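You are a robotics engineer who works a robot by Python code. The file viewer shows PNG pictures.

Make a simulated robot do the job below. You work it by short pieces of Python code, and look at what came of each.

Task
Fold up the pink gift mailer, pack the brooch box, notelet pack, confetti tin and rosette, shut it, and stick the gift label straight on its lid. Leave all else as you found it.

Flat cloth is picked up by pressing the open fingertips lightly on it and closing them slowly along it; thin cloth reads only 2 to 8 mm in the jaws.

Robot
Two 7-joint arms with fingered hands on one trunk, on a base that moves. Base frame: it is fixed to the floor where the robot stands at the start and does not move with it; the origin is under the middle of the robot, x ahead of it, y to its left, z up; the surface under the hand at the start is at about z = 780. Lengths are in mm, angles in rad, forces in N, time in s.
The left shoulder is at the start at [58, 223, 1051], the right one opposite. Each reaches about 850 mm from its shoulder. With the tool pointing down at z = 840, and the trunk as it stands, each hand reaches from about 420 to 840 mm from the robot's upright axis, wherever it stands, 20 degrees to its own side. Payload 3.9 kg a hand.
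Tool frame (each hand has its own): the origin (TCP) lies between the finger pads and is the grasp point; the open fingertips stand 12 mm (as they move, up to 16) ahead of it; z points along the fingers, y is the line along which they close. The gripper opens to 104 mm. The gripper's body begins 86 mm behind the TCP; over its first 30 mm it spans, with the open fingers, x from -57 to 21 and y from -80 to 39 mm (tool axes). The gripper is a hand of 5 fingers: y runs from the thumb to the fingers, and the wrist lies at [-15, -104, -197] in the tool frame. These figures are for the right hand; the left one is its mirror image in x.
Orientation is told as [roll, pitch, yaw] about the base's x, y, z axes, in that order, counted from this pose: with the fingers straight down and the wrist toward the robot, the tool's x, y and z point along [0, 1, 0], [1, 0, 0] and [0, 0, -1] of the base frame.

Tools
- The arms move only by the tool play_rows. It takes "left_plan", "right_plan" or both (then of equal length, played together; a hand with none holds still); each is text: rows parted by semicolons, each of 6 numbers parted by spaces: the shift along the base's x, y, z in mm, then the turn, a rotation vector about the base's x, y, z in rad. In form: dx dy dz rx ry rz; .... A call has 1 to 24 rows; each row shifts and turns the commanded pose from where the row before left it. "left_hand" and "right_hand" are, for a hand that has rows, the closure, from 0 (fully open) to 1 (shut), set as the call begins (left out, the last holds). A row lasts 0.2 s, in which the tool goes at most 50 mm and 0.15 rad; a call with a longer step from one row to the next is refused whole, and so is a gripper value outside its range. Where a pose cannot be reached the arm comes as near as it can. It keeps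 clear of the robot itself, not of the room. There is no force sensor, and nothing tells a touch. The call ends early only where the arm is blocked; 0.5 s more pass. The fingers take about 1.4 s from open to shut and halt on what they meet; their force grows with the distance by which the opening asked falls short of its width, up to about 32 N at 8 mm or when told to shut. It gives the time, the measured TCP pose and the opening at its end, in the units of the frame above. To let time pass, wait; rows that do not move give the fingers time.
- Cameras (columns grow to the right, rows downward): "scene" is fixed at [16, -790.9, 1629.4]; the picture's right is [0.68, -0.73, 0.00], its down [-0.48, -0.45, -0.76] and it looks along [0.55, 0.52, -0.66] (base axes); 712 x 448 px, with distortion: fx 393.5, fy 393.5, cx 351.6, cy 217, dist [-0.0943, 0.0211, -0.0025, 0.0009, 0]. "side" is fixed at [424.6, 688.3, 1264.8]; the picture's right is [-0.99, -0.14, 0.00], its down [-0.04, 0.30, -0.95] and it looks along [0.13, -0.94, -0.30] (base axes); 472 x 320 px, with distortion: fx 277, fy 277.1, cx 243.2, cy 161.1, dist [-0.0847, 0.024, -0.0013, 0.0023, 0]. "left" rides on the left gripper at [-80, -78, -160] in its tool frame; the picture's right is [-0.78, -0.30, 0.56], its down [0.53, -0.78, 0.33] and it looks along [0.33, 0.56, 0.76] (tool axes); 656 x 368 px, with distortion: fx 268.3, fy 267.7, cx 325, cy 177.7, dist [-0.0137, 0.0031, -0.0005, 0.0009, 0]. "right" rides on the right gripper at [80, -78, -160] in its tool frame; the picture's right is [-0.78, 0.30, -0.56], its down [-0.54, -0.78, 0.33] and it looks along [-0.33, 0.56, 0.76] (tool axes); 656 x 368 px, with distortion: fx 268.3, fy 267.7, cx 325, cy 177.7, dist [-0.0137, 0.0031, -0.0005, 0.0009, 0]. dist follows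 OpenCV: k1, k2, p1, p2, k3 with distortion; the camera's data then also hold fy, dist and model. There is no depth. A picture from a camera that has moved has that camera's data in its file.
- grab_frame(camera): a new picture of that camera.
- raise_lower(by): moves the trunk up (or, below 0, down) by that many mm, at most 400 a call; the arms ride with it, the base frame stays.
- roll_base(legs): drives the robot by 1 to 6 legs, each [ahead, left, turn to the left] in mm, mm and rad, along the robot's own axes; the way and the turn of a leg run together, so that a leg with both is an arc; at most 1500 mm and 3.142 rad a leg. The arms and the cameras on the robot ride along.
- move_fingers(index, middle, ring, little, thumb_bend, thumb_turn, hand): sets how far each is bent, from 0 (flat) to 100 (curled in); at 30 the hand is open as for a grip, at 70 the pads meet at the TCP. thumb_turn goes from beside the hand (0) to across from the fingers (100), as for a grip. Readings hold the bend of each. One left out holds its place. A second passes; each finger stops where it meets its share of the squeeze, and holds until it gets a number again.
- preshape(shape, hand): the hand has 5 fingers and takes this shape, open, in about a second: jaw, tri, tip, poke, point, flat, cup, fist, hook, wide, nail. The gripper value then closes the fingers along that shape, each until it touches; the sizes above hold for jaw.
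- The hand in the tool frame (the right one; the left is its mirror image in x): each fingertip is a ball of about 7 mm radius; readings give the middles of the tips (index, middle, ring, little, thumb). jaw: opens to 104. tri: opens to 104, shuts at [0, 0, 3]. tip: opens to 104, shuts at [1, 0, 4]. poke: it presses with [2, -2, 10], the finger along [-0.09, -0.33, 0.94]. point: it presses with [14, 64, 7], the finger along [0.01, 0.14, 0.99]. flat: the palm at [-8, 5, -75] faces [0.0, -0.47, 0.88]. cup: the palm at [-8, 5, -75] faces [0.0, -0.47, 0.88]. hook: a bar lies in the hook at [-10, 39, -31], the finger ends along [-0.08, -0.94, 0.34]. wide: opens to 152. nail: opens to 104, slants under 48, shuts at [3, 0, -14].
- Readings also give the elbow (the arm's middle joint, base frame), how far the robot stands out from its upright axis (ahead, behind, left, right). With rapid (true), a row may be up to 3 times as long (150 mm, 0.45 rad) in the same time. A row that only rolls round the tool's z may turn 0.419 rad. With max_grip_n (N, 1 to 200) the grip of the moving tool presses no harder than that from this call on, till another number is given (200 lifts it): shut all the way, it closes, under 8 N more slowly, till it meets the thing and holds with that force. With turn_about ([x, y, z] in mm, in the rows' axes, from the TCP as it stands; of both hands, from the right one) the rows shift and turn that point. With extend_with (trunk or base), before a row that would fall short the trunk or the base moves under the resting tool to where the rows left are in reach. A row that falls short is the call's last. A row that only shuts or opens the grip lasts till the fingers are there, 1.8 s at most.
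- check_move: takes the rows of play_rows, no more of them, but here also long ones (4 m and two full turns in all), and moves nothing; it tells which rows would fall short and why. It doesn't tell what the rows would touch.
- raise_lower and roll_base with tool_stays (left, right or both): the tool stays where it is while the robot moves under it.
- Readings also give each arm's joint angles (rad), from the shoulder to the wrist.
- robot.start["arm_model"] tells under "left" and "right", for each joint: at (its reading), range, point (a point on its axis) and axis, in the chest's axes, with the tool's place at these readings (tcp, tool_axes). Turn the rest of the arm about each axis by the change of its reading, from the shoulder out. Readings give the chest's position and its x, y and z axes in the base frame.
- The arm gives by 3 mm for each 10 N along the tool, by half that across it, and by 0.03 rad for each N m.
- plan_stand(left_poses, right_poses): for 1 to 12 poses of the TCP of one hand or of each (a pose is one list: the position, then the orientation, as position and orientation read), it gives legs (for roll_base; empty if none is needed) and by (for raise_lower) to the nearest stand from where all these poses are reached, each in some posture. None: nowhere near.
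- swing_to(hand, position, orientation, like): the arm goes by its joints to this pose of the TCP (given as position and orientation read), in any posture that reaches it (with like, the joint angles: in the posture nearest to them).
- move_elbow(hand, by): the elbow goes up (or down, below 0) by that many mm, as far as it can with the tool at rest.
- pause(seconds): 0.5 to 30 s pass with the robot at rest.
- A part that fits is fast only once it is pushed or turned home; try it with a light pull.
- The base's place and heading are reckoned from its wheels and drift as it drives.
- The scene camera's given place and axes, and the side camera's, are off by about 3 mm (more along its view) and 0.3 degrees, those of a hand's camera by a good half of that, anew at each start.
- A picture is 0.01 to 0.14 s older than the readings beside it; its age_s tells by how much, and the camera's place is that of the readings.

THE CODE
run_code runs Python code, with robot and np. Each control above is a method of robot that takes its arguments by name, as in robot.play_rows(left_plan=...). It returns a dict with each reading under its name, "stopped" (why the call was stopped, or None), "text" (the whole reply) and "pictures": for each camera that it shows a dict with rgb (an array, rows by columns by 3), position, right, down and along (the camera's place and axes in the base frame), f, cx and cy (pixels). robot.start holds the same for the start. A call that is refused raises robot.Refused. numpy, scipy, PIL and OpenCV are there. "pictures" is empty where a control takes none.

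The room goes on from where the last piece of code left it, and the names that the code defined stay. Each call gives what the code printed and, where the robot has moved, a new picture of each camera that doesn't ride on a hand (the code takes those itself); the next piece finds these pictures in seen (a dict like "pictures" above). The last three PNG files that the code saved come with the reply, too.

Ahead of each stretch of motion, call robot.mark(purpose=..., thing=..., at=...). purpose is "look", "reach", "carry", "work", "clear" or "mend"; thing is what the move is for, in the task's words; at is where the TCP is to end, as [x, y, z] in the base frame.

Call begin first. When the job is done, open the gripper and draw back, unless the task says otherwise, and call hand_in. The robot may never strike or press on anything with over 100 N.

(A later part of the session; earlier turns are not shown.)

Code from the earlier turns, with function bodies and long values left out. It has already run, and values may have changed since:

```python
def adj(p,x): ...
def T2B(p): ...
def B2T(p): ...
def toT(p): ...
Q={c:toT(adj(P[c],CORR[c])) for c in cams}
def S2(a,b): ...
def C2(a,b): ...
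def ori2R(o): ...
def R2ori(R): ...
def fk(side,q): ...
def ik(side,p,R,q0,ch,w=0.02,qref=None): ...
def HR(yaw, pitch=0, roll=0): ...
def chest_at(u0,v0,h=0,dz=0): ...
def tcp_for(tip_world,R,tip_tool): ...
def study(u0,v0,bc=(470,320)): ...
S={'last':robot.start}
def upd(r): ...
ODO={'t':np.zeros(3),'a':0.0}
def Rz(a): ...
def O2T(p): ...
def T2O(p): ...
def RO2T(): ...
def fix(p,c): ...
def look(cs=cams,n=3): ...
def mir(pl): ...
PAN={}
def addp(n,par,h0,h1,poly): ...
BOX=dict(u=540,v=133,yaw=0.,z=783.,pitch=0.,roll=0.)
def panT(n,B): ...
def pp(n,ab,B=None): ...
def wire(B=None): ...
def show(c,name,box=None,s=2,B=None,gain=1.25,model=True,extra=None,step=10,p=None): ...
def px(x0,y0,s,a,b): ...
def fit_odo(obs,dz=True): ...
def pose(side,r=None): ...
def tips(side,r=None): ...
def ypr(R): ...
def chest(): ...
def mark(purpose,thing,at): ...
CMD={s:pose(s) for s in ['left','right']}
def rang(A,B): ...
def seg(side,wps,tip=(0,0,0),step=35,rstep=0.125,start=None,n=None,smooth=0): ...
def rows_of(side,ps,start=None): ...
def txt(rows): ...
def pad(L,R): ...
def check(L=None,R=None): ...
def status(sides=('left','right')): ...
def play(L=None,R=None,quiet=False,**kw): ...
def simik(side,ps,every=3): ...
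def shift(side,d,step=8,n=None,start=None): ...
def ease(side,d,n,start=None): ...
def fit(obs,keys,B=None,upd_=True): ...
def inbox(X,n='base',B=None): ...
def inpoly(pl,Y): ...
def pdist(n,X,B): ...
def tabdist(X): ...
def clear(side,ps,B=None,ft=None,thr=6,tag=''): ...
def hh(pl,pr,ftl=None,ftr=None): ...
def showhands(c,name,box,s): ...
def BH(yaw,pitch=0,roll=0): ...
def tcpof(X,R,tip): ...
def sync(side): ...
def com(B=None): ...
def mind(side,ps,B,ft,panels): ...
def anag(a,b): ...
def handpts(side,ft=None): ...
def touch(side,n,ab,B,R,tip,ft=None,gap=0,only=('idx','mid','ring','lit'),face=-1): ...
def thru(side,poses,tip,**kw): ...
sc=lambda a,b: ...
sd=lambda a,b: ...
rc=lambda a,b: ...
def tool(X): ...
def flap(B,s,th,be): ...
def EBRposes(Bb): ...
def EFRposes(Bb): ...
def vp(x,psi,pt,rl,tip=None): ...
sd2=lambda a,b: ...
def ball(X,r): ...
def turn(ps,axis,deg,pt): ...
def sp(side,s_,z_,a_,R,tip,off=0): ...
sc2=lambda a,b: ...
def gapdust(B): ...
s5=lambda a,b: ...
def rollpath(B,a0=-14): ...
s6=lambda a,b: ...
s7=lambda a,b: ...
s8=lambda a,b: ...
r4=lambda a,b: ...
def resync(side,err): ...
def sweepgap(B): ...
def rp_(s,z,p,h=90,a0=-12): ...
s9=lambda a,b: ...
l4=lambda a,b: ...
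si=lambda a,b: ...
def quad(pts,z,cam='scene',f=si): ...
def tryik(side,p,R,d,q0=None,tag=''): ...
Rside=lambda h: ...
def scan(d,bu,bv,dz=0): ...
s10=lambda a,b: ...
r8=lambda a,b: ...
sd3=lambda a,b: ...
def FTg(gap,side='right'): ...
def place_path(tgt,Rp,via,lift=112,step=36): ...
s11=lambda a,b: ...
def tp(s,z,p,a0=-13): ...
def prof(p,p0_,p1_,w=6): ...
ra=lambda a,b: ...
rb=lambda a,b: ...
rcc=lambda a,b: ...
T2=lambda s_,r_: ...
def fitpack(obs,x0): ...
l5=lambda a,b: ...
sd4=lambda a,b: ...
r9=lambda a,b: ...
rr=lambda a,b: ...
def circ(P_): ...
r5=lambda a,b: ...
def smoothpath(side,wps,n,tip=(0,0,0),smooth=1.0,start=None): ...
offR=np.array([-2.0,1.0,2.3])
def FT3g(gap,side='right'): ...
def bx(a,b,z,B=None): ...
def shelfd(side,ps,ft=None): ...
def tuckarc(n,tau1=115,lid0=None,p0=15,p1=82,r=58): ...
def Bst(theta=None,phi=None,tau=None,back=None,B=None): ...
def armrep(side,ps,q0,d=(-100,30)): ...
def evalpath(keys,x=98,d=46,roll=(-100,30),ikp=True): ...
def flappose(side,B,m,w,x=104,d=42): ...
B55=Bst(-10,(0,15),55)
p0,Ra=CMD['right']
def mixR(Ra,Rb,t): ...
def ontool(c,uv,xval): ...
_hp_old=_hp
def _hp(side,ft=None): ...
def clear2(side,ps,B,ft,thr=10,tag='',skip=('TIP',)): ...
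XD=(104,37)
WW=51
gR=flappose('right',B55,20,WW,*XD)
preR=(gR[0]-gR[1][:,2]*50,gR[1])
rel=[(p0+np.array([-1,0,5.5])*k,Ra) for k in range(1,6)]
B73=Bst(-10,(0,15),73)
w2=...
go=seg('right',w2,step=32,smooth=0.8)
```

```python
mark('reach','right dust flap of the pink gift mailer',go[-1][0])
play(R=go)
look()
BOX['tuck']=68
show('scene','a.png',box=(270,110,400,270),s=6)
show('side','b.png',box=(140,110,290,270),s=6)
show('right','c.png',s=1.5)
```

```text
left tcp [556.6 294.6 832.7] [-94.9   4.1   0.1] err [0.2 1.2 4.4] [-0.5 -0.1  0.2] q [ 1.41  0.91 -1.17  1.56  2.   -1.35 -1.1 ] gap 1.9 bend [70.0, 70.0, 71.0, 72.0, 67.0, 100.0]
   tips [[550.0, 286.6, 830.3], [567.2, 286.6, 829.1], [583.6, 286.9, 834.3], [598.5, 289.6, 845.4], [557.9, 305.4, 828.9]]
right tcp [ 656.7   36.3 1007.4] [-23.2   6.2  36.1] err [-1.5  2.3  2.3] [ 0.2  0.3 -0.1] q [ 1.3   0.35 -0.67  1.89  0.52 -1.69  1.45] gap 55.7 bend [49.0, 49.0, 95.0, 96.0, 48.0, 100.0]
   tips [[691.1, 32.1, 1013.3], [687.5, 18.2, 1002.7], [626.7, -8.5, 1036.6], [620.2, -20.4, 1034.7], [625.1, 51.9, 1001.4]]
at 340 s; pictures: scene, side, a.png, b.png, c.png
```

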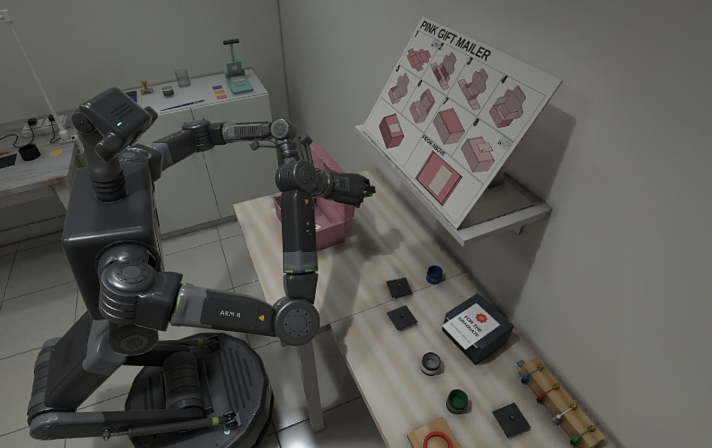

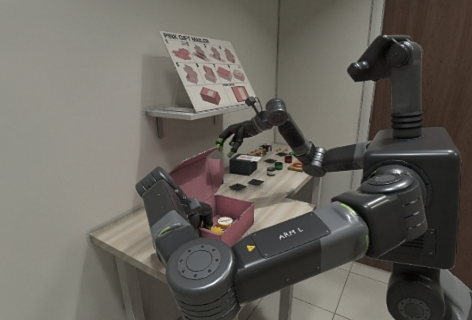

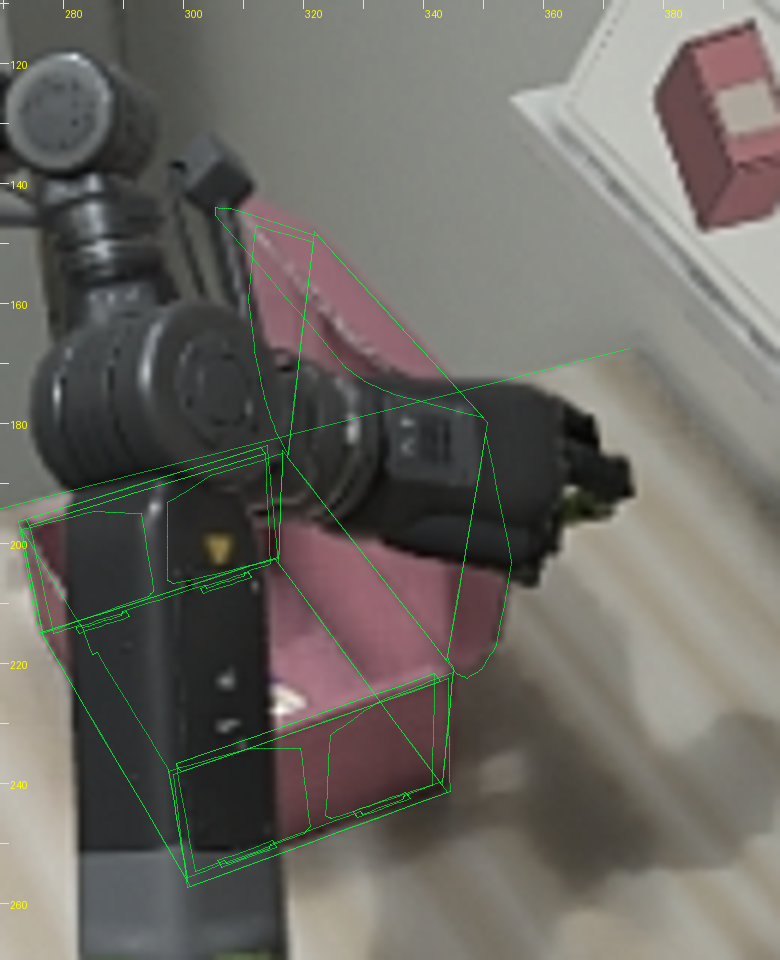

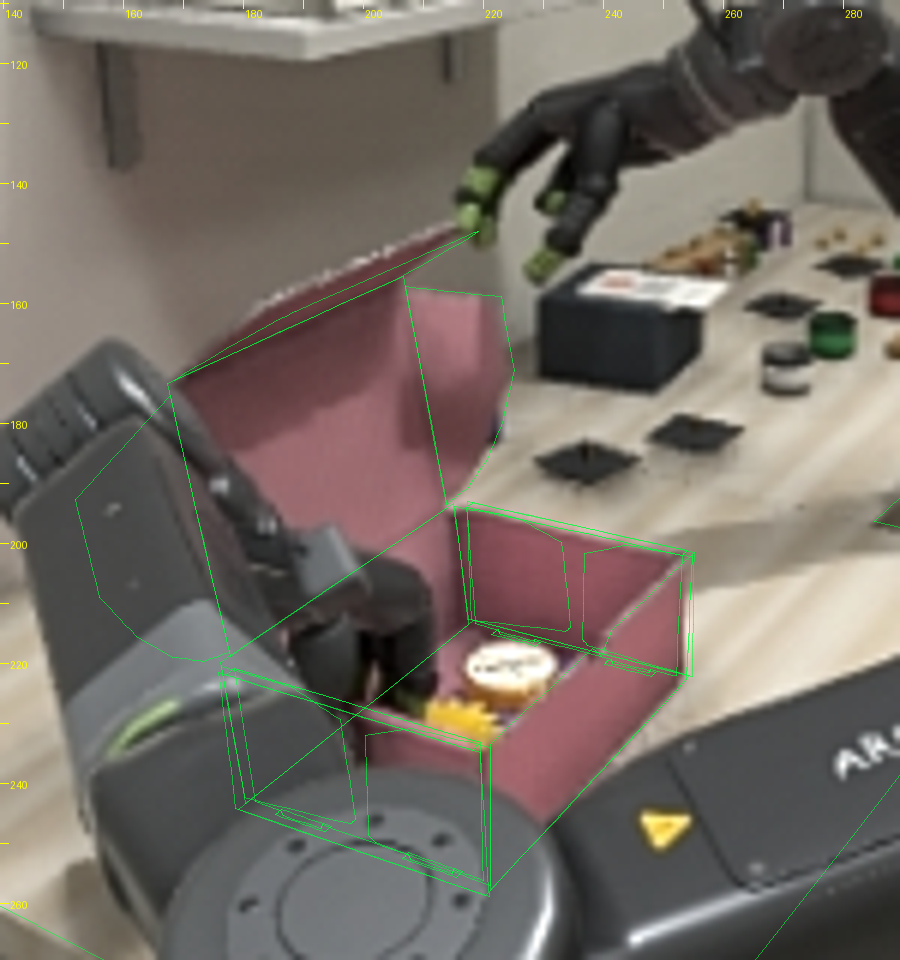

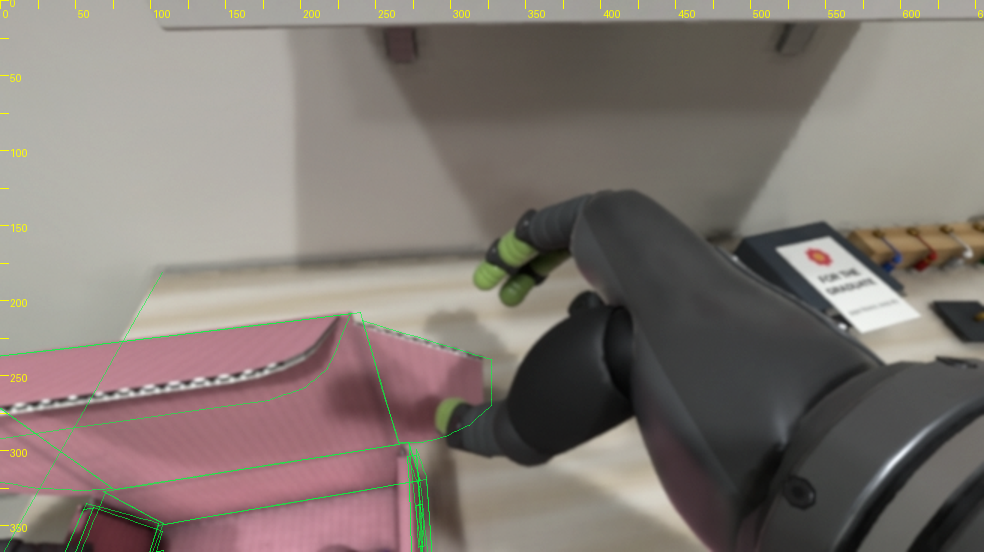

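```python
BOX['tuck']=58
show('right','a.png',box=(170,190,350,368),s=5.5,gain=1.4)
show('left','b.png',s=1.5,gain=1.3)
show('side','c.png',box=(160,135,235,210),s=12)
```

```text
at 340 s; pictures: a.png, b.png, c.png
```

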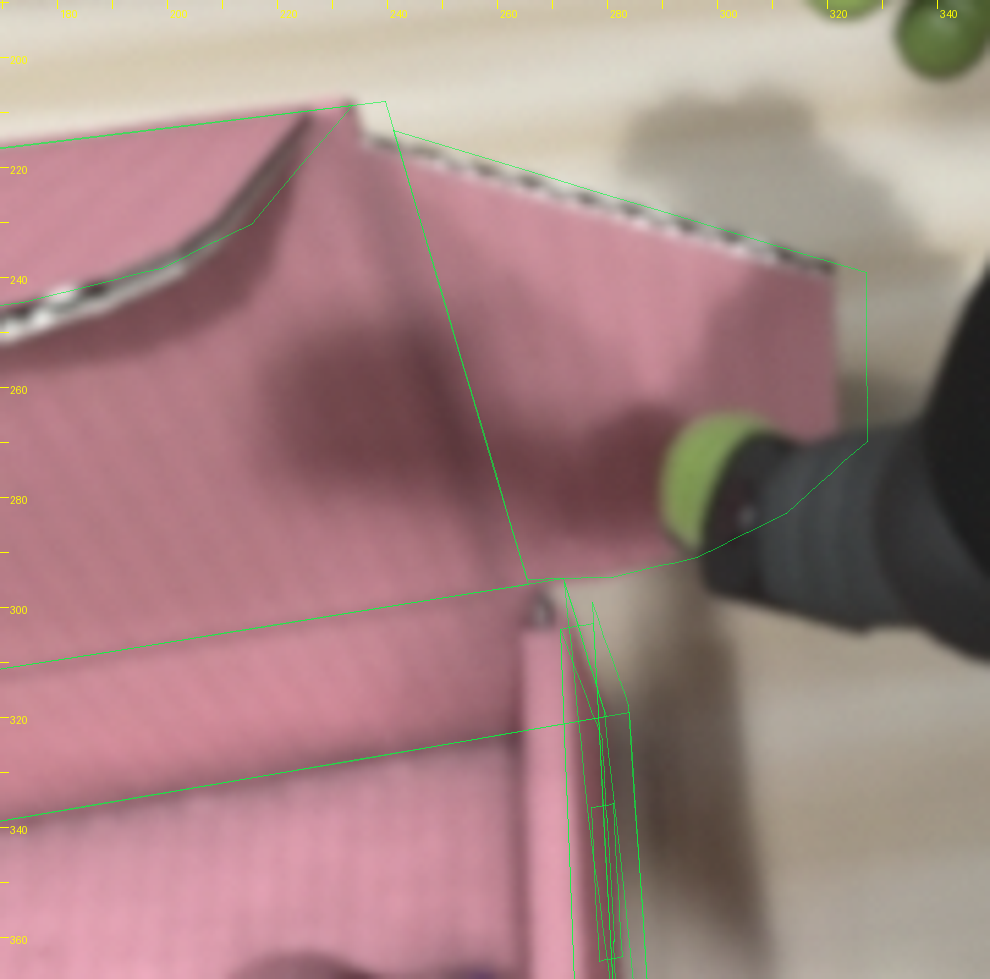

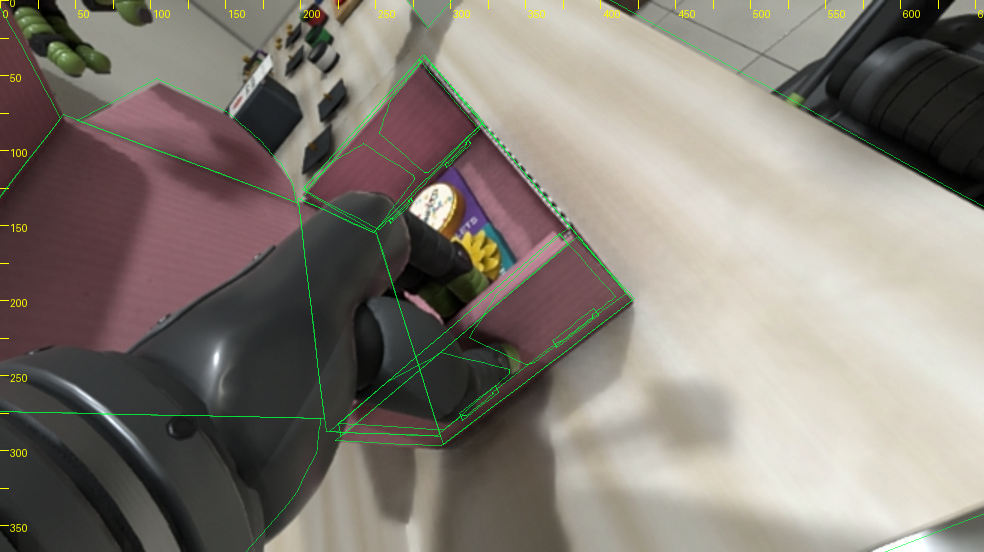

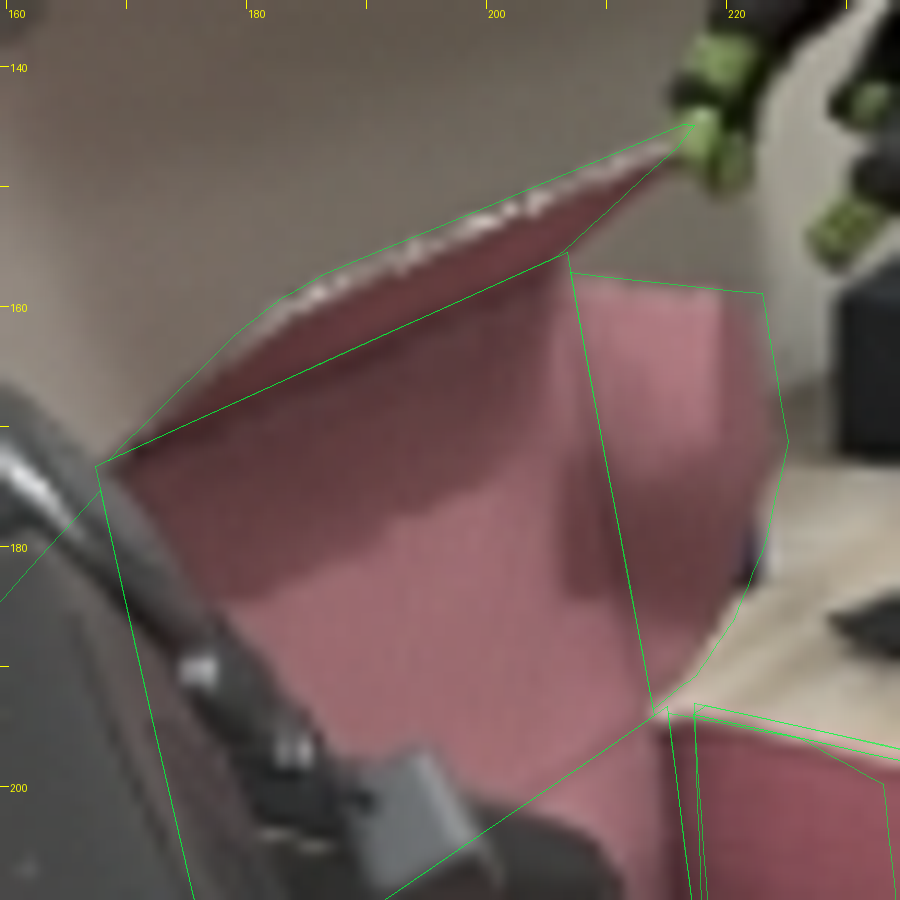

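```python
f_=lambda a,b: px(170,190,5.5,a,b)
obs=[('right',f_(352,100),'lid',(288,-97)),('right',f_(362,138),'dustR',(282,-97)),('right',f_(836,270),'dustR',(257,-166)),('right',f_(523,630),'spR',(69,-194.8,-1.3)),('right',f_(557,628),'spR',(69,-185.7,-1.3)),
     ('right',(0,272.5),'tuck',(360,40))][:5]
o=fit(obs,['v','lid','dustR'],upd_=False)
BOX['v']=192.0; BOX['tuck']=60; BOX['lid']=-4.0
show('right','a.png',s=1.5,gain=1.3)
print(inbox(np.array(tips('left'))).round(1))
B60=Bst(-9.5,(0,16),60)
gL=flappose('left',B60,20,WW,*XD); preL=(gL[0]-gL[1][:,2]*50,gL[1]); print(inbox(gL[0]),inbox(preL[0]),gL[1].round(2))
pL,RL=CMD['left']; aL=inbox(pL); print(aL)
wl=[(pL+[0,0,55],RL),(bx(0,135,165),mixR(RL,gL[1],0.25)),(bx(35,160,215),mixR(RL,gL[1],0.7)),preL]
goL=seg('left',wl,step=25,smooth=0.8)
for i,ps in enumerate(goL): clear2('left',ps,B60,FTg(40,'left'),thr=22,tag='%d %s'%(i,inbox(ps[0]).round()),skip=('none',))
simik('left',goL)
```

```text
{'v': 193.5, 'lid': -4.2, 'dustR': 14.2} res [-0.5, 0.7, -0.6, -0.9, -0.2, -0.0, 0.8, 0.1, 3.0, -0.9]
[[-20.4  96.2  47.3]
 [ -3.3  95.   46.1]
 [ 13.2  94.2  51.3]
 [ 28.2  95.9  62.4]
 [-11.2 114.4  45.9]]
[ 95.15336999 136.06978705 182.63448128] [ 84.31342731 165.63817343 221.47011144] [[-0.16  0.95  0.26]
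 [ 0.77  0.28 -0.58]
 [-0.62  0.11 -0.78]]
[-13.54148559 102.4920294   45.30102481]
0 [-14. 102.  70.] | earFL:idxTIP 21i; earFL:thumbTIP 15o; outL:thumbTIP 9o; spL:thumbTIP 13i; inL:idxTIP 21o; inL:thumbTIP 15i
1 [-13. 104.  94.] | outL:thumbTIP 13o; spL:thumbTIP 13o; inL:thumbTIP 18i
2 [-11. 109. 113.] | 
3 [ -7. 117. 130.] | 
4 [ -4. 125. 146.] | 
5 [ -0. 133. 161.] | 
6 [  4. 138. 171.] | 
7 [  9. 141. 178.] | 
8 [ 14. 145. 185.] | 
9 [ 19. 149. 192.] | 
10 [ 24. 152. 199.] | 
11 [ 29. 156. 206.] | 
12 [ 34. 159. 213.] | 
13 [ 43. 161. 216.] | 
14 [ 53. 162. 217.] | 
15 [ 63. 163. 219.] | 
16 [ 74. 164. 220.] | 
17 [ 84. 166. 221.] | 
0 [ 1.45  0.9  -1.17  1.55  2.   -1.38 -1.06] 0.0 elbow [324. 561. 996.] wrist [ 582.  408. 1043.]
3 [ 1.52  0.96 -1.12  1.56  2.07 -1.37 -0.86] 0.0 elbow [ 311.  575. 1015.] wrist [ 571.  440. 1093.]
6 [ 1.54  1.07 -1.09  1.6   2.09 -1.24 -0.57] 0.0 elbow [ 283.  596. 1026.] wrist [ 547.  480. 1118.]
9 [ 1.55  1.16 -1.1   1.67  2.03 -1.06 -0.22] 0.0 elbow [ 257.  610. 1033.] wrist [ 522.  496. 1124.]
12 [ 1.6   1.23 -1.13  1.76  1.85 -0.92  0.24] 0.0 elbow [ 237.  619. 1041.] wrist [ 498.  496. 1134.]
15 [ 1.64  1.22 -1.18  1.81  1.54 -0.87  0.8 ] 0.0 elbow [ 241.  618. 1045.] wrist [ 493.  477. 1135.]
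17 [ 1.66  1.19 -1.2   1.82  1.33 -0.93  1.17] 0.0 elbow [ 253.  613. 1047.] wrist [ 497.  459. 1137.]
at 340 s; pictures: a.png
```

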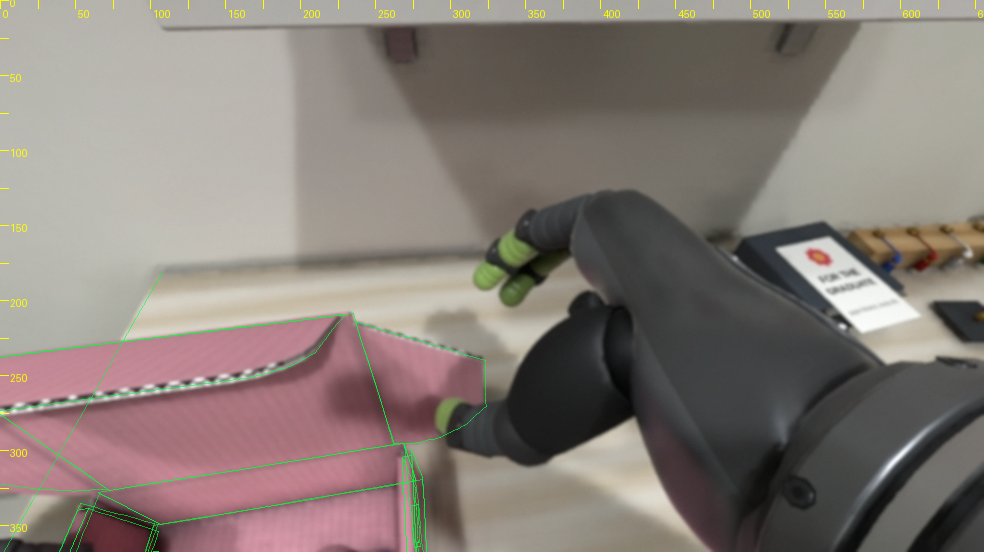

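```python
mark('clear','left side wall of the pink gift mailer',CMD['left'][0]+[0,0,55])
play(L=[(CMD['left'][0]+[0,1.0,1.5],CMD['left'][1])],max_grip_n=3,quiet=True)
play(L=[CMD['left']],left_hand=0.76)
look()
show('left','a.png',box=(170,0,450,320),s=3,gain=1.3)
show('side','b.png',box=(140,110,290,270),s=6)
show('right','c.png',box=(0,200,330,368),s=3,gain=1.4)
```

```text
left tcp [556.6 294.  831.6] [-94.6   4.3  -0.1] err [ 0.2 -0.3  1.8] [-0.6  0.1  0.5] q [ 1.4   0.91 -1.17  1.56  2.   -1.35 -1.1 ] gap 36.8 bend [56.0, 56.0, 56.0, 56.0, 56.0, 100.0]
   tips [[548.4, 269.5, 828.9], [566.2, 267.4, 829.6], [582.7, 267.2, 833.5], [596.7, 264.8, 845.6], [558.9, 319.9, 826.1]]
right tcp [ 656.9   36.4 1007.4] [-23.2   6.4  36. ] err [-1.4  2.4  2.3] [-0.   0.2 -0.1] q [ 1.3   0.35 -0.67  1.89  0.52 -1.69  1.45] gap 55.7 bend [49.0, 49.0, 95.0, 96.0, 48.0, 100.0]
   tips [[691.3, 32.2, 1013.4], [687.6, 18.3, 1002.8], [626.8, -8.3, 1036.6], [620.3, -20.2, 1034.7], [625.3, 52.0, 1001.3]]
at 343 s; pictures: scene, side, a.png, b.png, c.png
```

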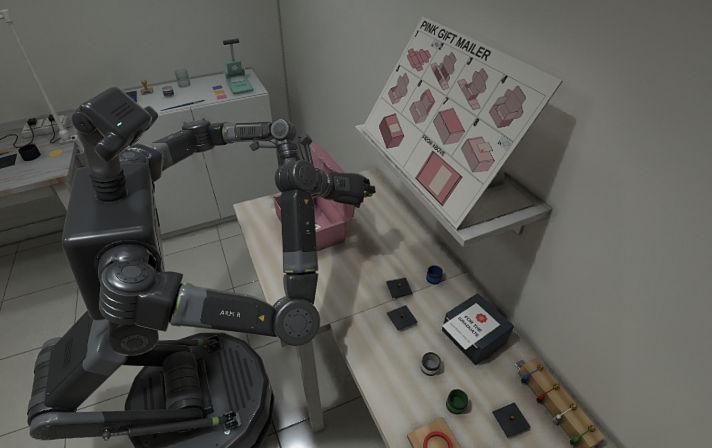

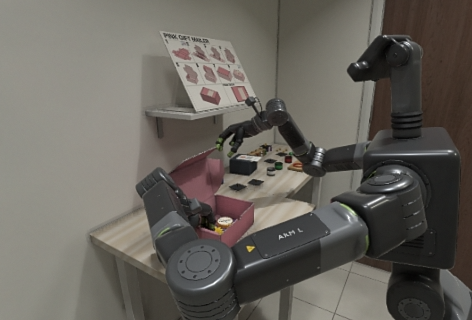

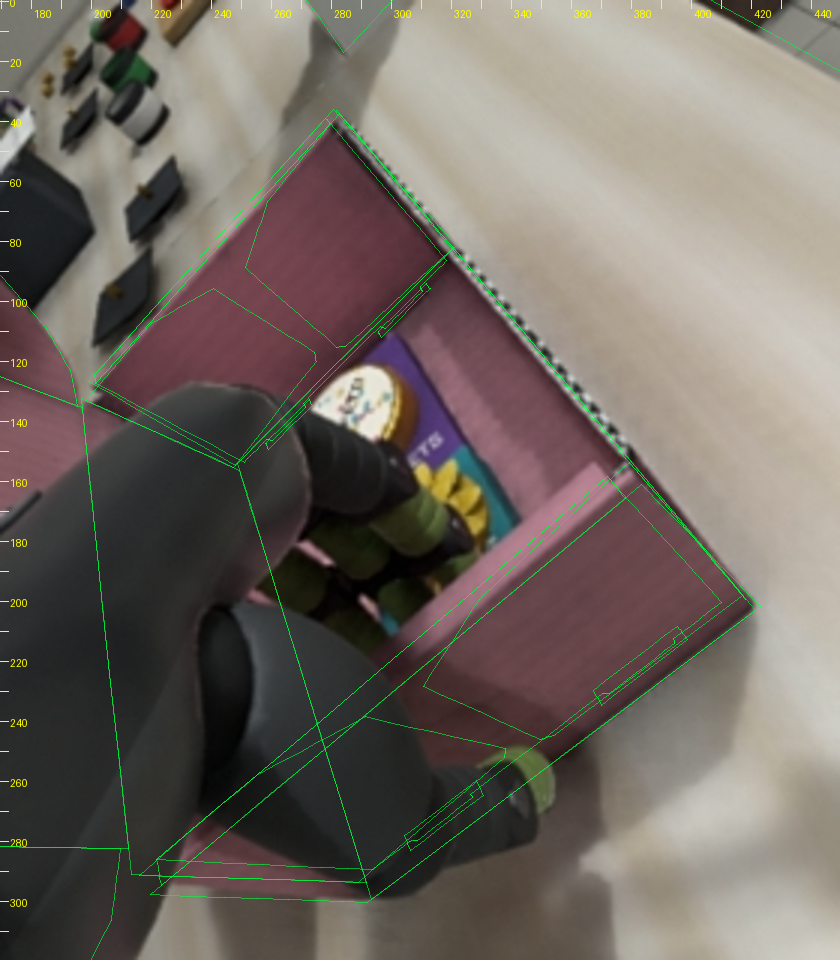

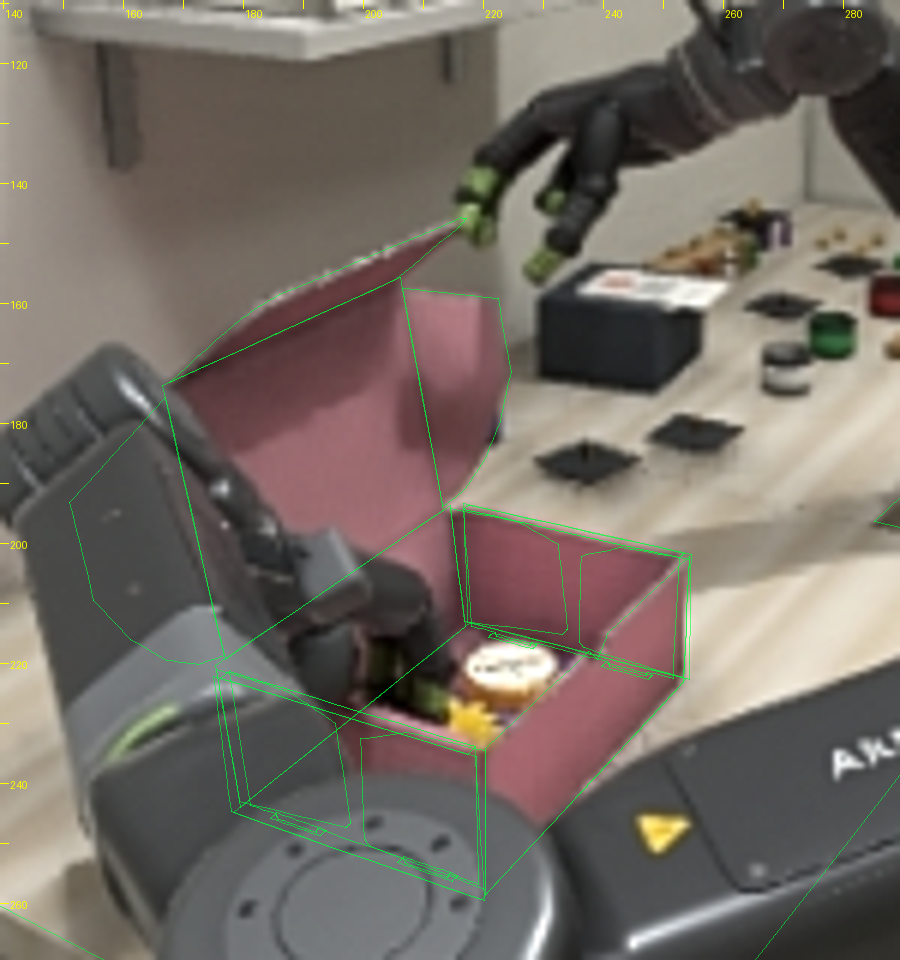

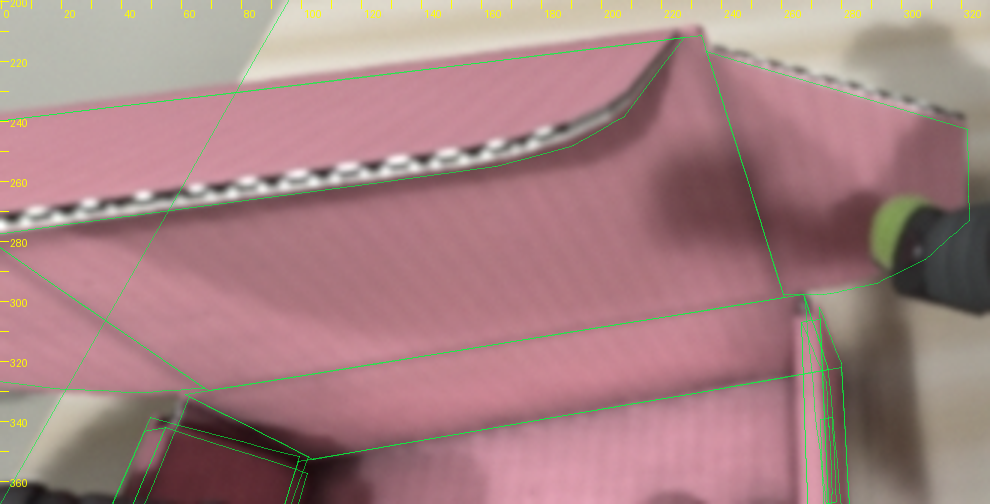

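```python
BOX['outL']=90; BOX['v']=191.5
B60=Bst(-9.7,(0,15),60)
gL=flappose('left',B60,20,WW,*XD); preL=(gL[0]-gL[1][:,2]*50,gL[1])
pL,RL=CMD['left']
wl=[(pL+[0,0,55],RL),(bx(0,135,165),mixR(RL,gL[1],0.25)),(bx(35,160,215),mixR(RL,gL[1],0.7)),preL]
goL=[(pL+[0,0,10],RL)]+seg('left',wl,step=28,rstep=0.14,smooth=0.8,start=(pL+[0,0,10],RL))
mark('reach','left dust flap of the pink gift mailer',goL[-1][0])
play(L=goL)
look()
show('left','a.png',s=1.5,gain=1.3)
show('side','b.png',box=(120,100,290,270),s=5.5)
for g in (104,55): clear2('left',preL,B60,FT3g(g,'left'),thr=40,skip=('none',))
print(ODO)
```

```text
left tcp [ 649.7  364.8 1005.3] [ 16.8   5.9 -38.7] err [-0.5  2.3  0.9] [-0.1  0.   0.4] q [ 1.66  1.19 -1.2   1.82  1.33 -0.93  1.18] gap 36.8 bend [56.0, 56.0, 56.0, 56.0, 56.0, 100.0]
   tips [[675.6, 364.6, 1008.1], [673.2, 378.9, 997.6], [668.7, 393.5, 990.5], [665.3, 411.9, 991.2], [625.6, 355.4, 999.8]]
right tcp [ 657.    36.5 1007. ] [-23.2   6.4  36. ] err [-1.2  2.5  1.9] [-0.   0.2 -0.1] q [ 1.29  0.35 -0.68  1.89  0.52 -1.68  1.45] gap 55.7 bend [49.0, 49.0, 95.0, 96.0, 48.0, 100.0]
   tips [[691.4, 32.4, 1013.0], [687.8, 18.4, 1002.4], [626.9, -8.2, 1036.2], [620.4, -20.0, 1034.3], [625.5, 52.2, 1000.9]]
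 | 
 | dustL:idxTIP 38o; dustL:midTIP 33o
{'t': array([-6.11784791e+00, -4.54556142e+00,  1.02480587e-03]), 'a': np.float64(-0.002897219553867095)}
at 346 s; pictures: scene, side, a.png, b.png
```

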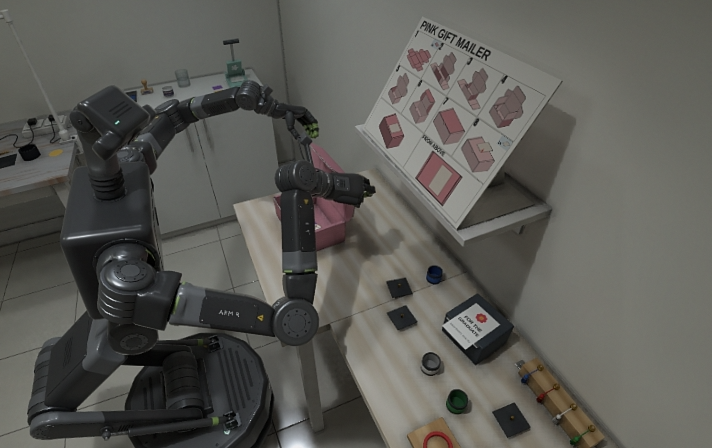

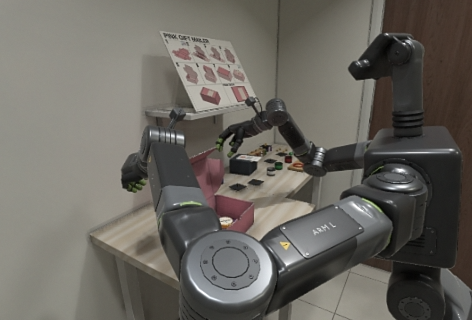

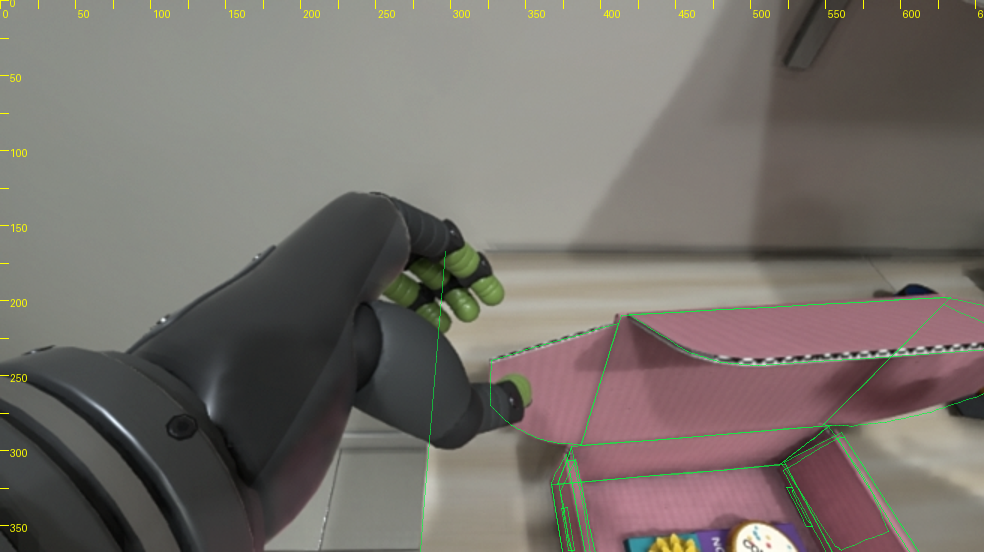

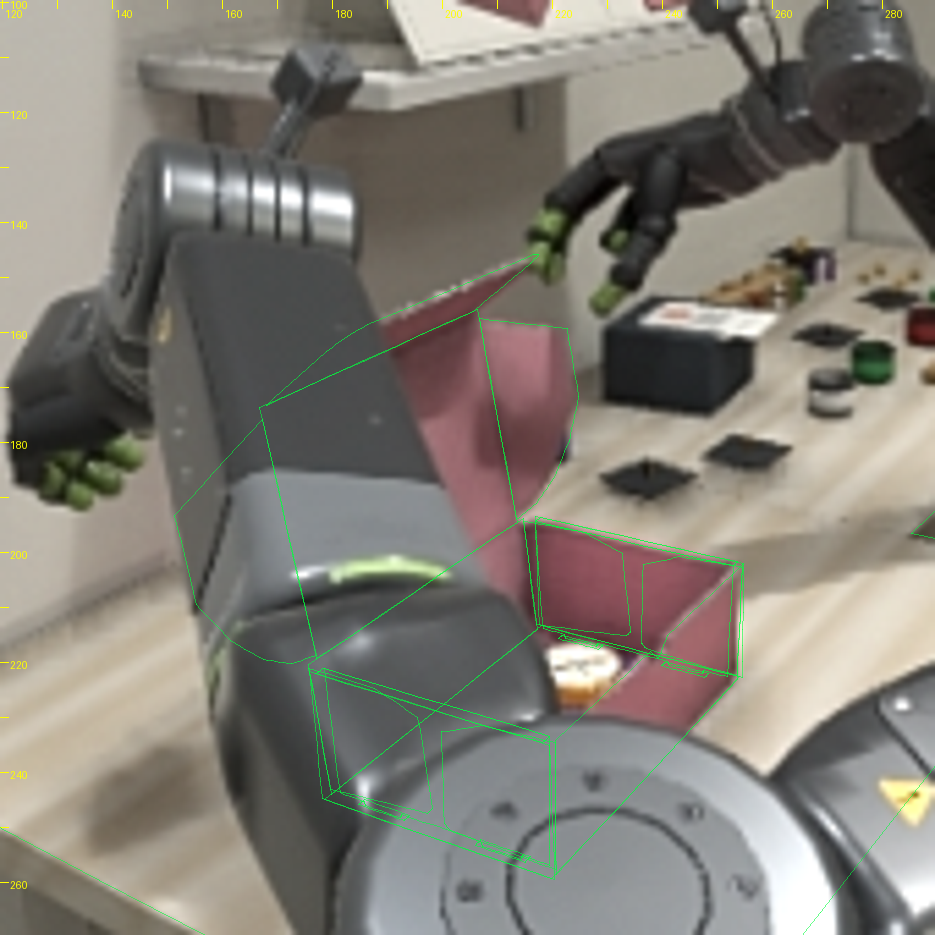

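```python
upd(robot.preshape(shape='tri',hand='left'))
errs={s:pose(s)[0]-CMD[s][0] for s in ('left','right')}; Rc={s:CMD[s][1].copy() for s in errs}; before={s:pose(s) for s in errs}
Qb={c:Q[c] for c in Q}
r=upd(robot.roll_base(legs=[[-115,40,0]],tool_stays='both'))
print(r['text'][:600])
for s in errs:
    print(s,(pose(s)[0]-before[s][0]).round(1),np.degrees(rang(pose(s)[1],before[s][1])).round(2)); resync(s,errs[s])
status(); ch0=chest(); print(ch0[0])
look()
show('left','a.png',s=1.5,gain=1.3)
show('right','b.png',s=1.5,gain=1.3)
show('scene','c.png',box=(240,90,420,270),s=5)
```

```text
clock: 350.8
left_position: [747.9, 81.8, 1005.4]
left_orientation: [-0.673, -0.101, -0.105]
left_finger_gap: 97.5
left_shape: tri
left_bend: [32.0, 30.0, 95.0, 96.0, 34.0, 97.0]
left_fingertips: [[-8.0, 54.4, 3.8], [9.4, 58.9, 4.5], [24.7, -7.0, -55.8], [36.6, -9.3, -61.3], [0.5, -59.6, 0.4]]
left_joint angles: [1.707, 0.831, -1.234, 1.365, 1.314, -0.909, 1.042]
left_elbow: [448.7, 442.9, 1054.1]
right_position: [627.8, -222.8, 1005.3]
right_orientation: [0.626, -0.113, -0.806]
right_finger_gap: 55.7
right_shape: tri
right_bend: [49.0, 49.0, 95.0, 96.0, 48.0, 100.0]
right_fingertips: [[9.2, 3
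left [ 1.2 -2.2 -0.3] 0.0
right [ 1.4 -1.3 -2.1] 0.21
left tcp [ 650.7  362.5 1005.4] [ 16.8   5.8 -38.6] err [-0.7  2.2  1.3] [0. 0. 0.] q [ 1.71  0.83 -1.23  1.36  1.31 -0.91  1.04] gap 97.5 bend [32.0, 30.0, 95.0, 96.0, 34.0, 97.0]
   tips [[704.8, 369.9, 1012.9], [706.4, 384.1, 1002.0], [625.7, 411.5, 1032.8], [620.1, 423.1, 1029.5], [594.0, 345.5, 998.8]]
right tcp [ 658.2   35.2 1005.3] [-23.3   6.5  35.9] err [-1.4  2.6  2.3] [0. 0. 0.] q [ 1.4   0.32 -0.65  1.41  0.57 -1.38  1.21] gap 55.7 bend [49.0, 49.0, 95.0, 96.0, 48.0, 100.0]
   tips [[692.6, 31.0, 1011.3], [689.0, 17.0, 1000.8], [628.0, -9.3, 1034.6], [621.5, -21.2, 1032.8], [626.7, 50.9, 999.1]]
[ -36.32348025  128.25636062 1057.30102481]
at 353 s; pictures: scene, side, a.png, b.png, c.png
```

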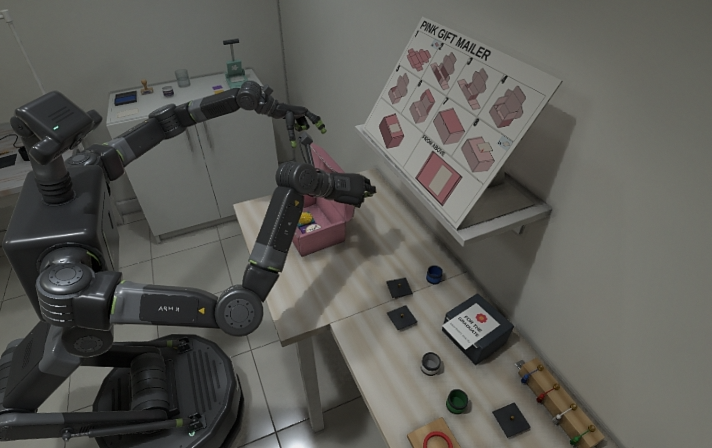

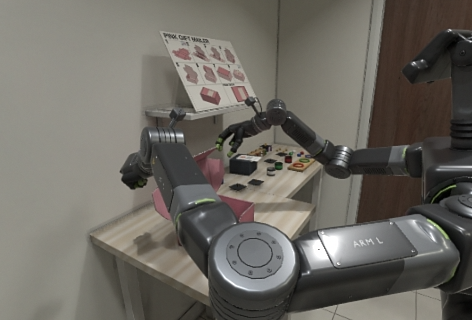

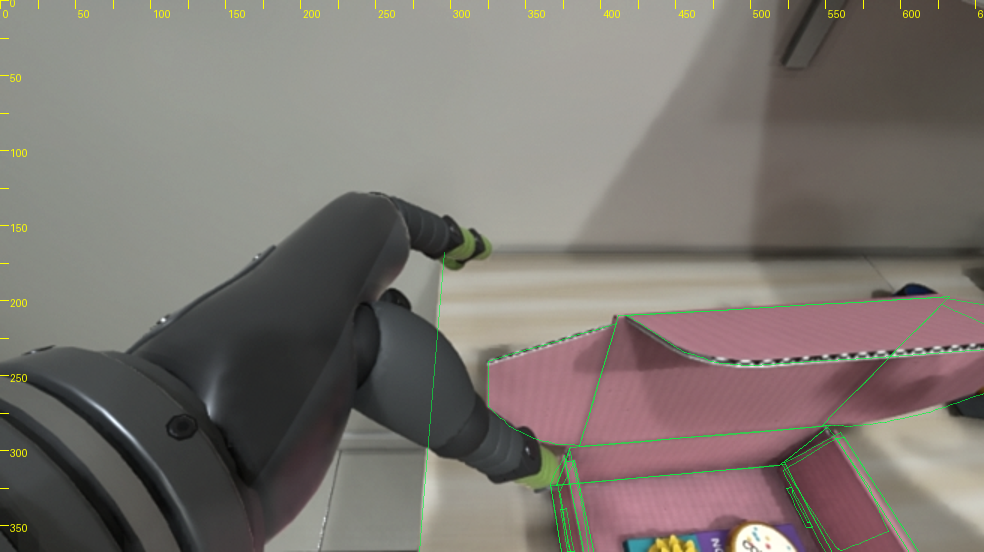

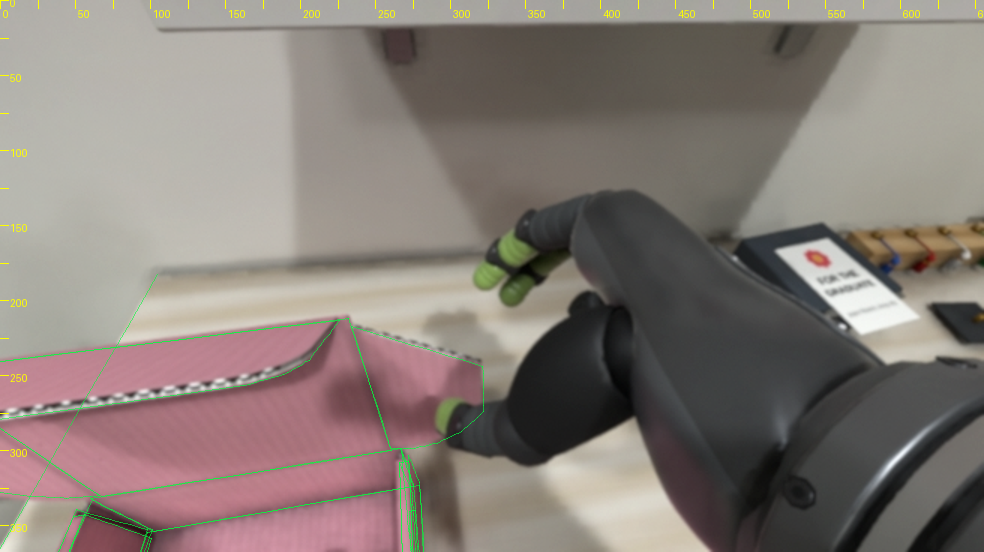

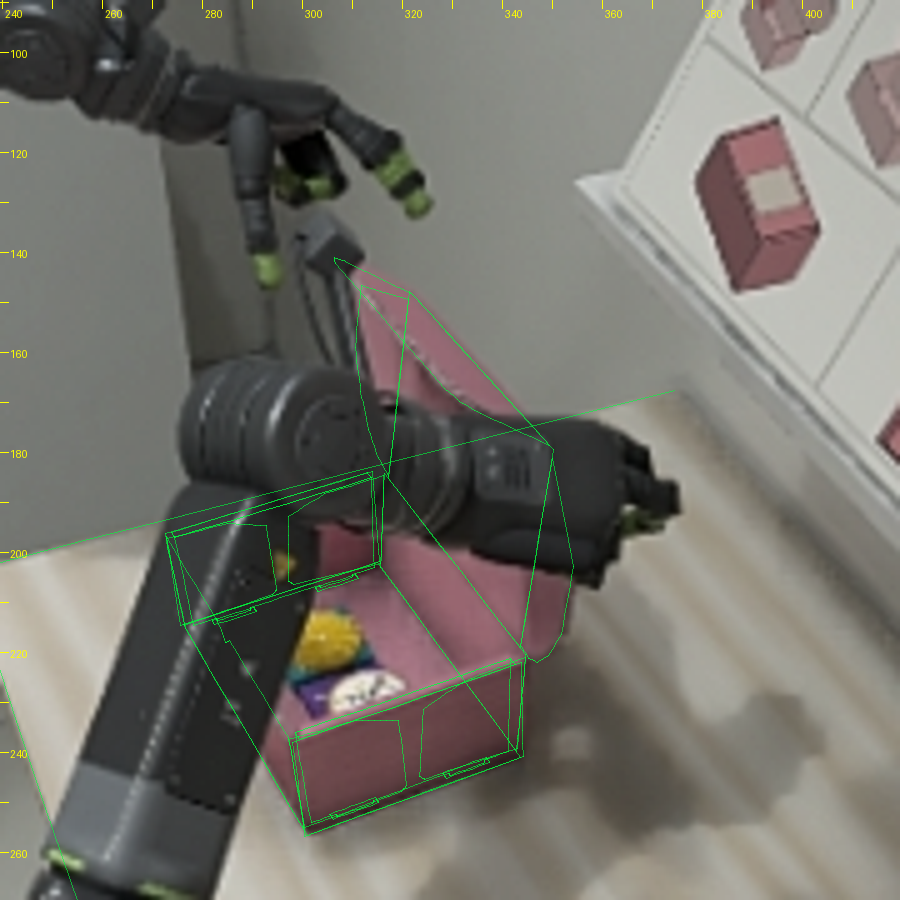

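```python
offs={'left':np.array([-0.6,2.0,1.2]),'right':np.array([-1.4,2.4,2.2])}
def es(x,k=0.5): return x-k*np.sin(2*np.pi*x)/(2*np.pi)
def foldstate(t):
    return Bst(-9.7+9.7*t**2,(98*t,15+83*t),60),20-50*t
def both(B,m,w=WW): return {s:flappose(s,B,m,w,*XD) for s in ('left','right')}
g0=both(*foldstate(0))
appr={s:[(g0[s][0]-offs[s]+(CMD[s][0]-g0[s][0]+offs[s])*(1-es(k/5)),g0[s][1]) for k in range(1,6)] for s in g0}
FS=[foldstate(es(k/14)) for k in range(1,15)]
PS=[(Bst(39*es(k/10),98,60),-30) for k in range(1,11)]
def cmdpath(states): 
    o={'left':[],'right':[]}
    for B,m in states:
        g=both(B,m)
        for s in o: o[s].append((g[s][0]-offs[s],g[s][1]))
    return o
fp=cmdpath(FS); pl=cmdpath(PS)
for B,m in FS[1::3]+[FS[-1]]+PS[2::3]+[PS[-1]]:
    g=both(B,m); print('th %.0f phi %.0f'%(B['lid']+B['back']-90,B['dustL']),hh(g['left'],g['right'],FT3g(2,'left'),FT3g(2)),shelfd('right',g['right'],FT3g(2)))
    clear2('right',g['right'],B,FT3g(2),thr=12)
for s in fp:
    rws=np.array(rows_of(s,appr[s]+fp[s]+pl[s])); print(s,np.linalg.norm(rws[:,:3],axis=1).max(),np.linalg.norm(rws[:,3:],axis=1).max())
    simik(s,appr[s]+fp[s]+pl[s],every=4)
t=check(L=appr['left']+fp['left']+pl['left'],R=appr['right']+fp['right']+pl['right'])
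```

```text
th -10 phi 8 cam-cam 194 idxP 84
 | dustR:ringP 5o
th -9 phi 29 cam-cam 152 idxP 90
 | dustR:ringM 6o
th -6 phi 59 cam-cam 130 cam 96
 | tuck:thumbB 11i; dustR:ringM 9o
th -2 phi 85 wrist-wrist 84 cam 106
 | tuck:thumbB 4i
th 0 phi 98 wrist-wrist 55 cam 120
 | tuck:thumbB 2i
th 0 phi 98 wrist-wrist 55 cam 120
 | tuck:thumbB 2i
th 9 phi 98 wrist-wrist 55 thumbB 165
 | tuck:thumbB 2i
th 25 phi 98 wrist-wrist 55 idxD 205
 | tuck:thumbB 2i
th 37 phi 98 wrist-wrist 55 idxTIP 227
 | tuck:thumbB 2i
th 39 phi 98 wrist-wrist 55 idxTIP 231
 | tuck:thumbB 2i; outR:litP 9o; spR:litP 9o; inR:litP 11i
left 14.806146876522776 0.13788510696294032
0 [ 1.7   0.81 -1.24  1.35  1.3  -0.9   1.04] 0.0 elbow [ 239.  579. 1047.] wrist [ 501.  452. 1132.]
4 [ 1.65  0.76 -1.27  1.34  1.23 -0.83  1.11] 0.0 elbow [ 250.  567. 1034.] wrist [ 512.  427. 1098.]
8 [ 1.72  0.72 -1.31  1.42  1.06 -1.09  1.49] 0.0 elbow [ 258.  557. 1050.] wrist [ 499.  386. 1121.]
12 [ 1.77  0.61 -1.34  1.48  0.96 -1.48  2.08] 0.0 elbow [ 279.  527. 1064.] wrist [ 484.  317. 1141.]
16 [ 1.74  0.54 -1.31  1.54  0.9  -1.66  2.58] 0.0 elbow [ 291.  507. 1056.] wrist [ 467.  273. 1134.]
20 [ 1.69  0.56 -1.32  1.68  0.79 -1.67  2.8 ] 0.0 elbow [ 287.  514. 1043.] wrist [ 439.  260. 1112.]
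24 [ 1.44  0.65 -1.3   1.99  0.26 -1.67  3.  ] 0.0 elbow [262. 537. 974.] wrist [ 364.  255. 1023.]
28 [ 1.12  0.63 -1.19  2.05 -0.23 -1.6   3.  ] 0.0 elbow [229. 533. 897.] wrist [333. 253. 949.]
right 14.3980006196424 0.11507285119257157
0 [ 1.39  0.32 -0.66  1.4   0.56 -1.35  1.2 ] 0.0 elbow [ 304. -184.  959.] wrist [ 499.  -34. 1135.]
4 [ 1.35  0.27 -0.69  1.35  0.51 -1.28  1.23] 0.0 elbow [ 304. -167.  946.] wrist [ 511.  -10. 1102.]
8 [ 1.4   0.2  -0.71  1.32  0.42 -1.49  1.42] 0.0 elbow [ 313. -144.  960.] wrist [ 507.   22. 1123.]
12 [ 1.43  0.08 -0.69  1.28  0.3  -1.77  1.8 ] 0.0 elbow [ 320. -104.  968.] wrist [ 499.   70. 1140.]
16 [ 1.37  0.   -0.64  1.34  0.19 -1.87  2.14] 0.0 elbow [314. -80. 950.] wrist [ 480.   95. 1133.]
20 [ 1.28  0.02 -0.66  1.49  0.1  -1.86  2.28] 0.0 elbow [303. -85. 921.] wrist [ 450.  100. 1111.]
24 [ 1.03  0.15 -0.81  1.82 -0.17 -1.65  2.47] 0.0 elbow [ 260. -128.  852.] wrist [ 376.   95. 1022.]
28 [ 0.89  0.24 -0.93  1.89 -0.45 -1.46  2.67] 0.0 elbow [ 225. -154.  819.] wrist [345.  93. 948.]
every row is in reach
left fingertips at the last pose, as now bent (base frame): [[668.0, 85.0, 917.0], [666.0, 87.0, 899.0], [577.0, 79.0, 903.0], [568.0, 82.0, 893.0], [587.0, 3.0, 929.0]]
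right fingertips at the last pose, as now bent (base frame): [[574.0, -163.0, 921.0], [571.0, -161.0, 903.0], [506.0, -124.0, 904.0], [499.0, -122.0, 893.0], [566.0, -93.0, 925.0]]
at 356 s; pictures: scene, side
```

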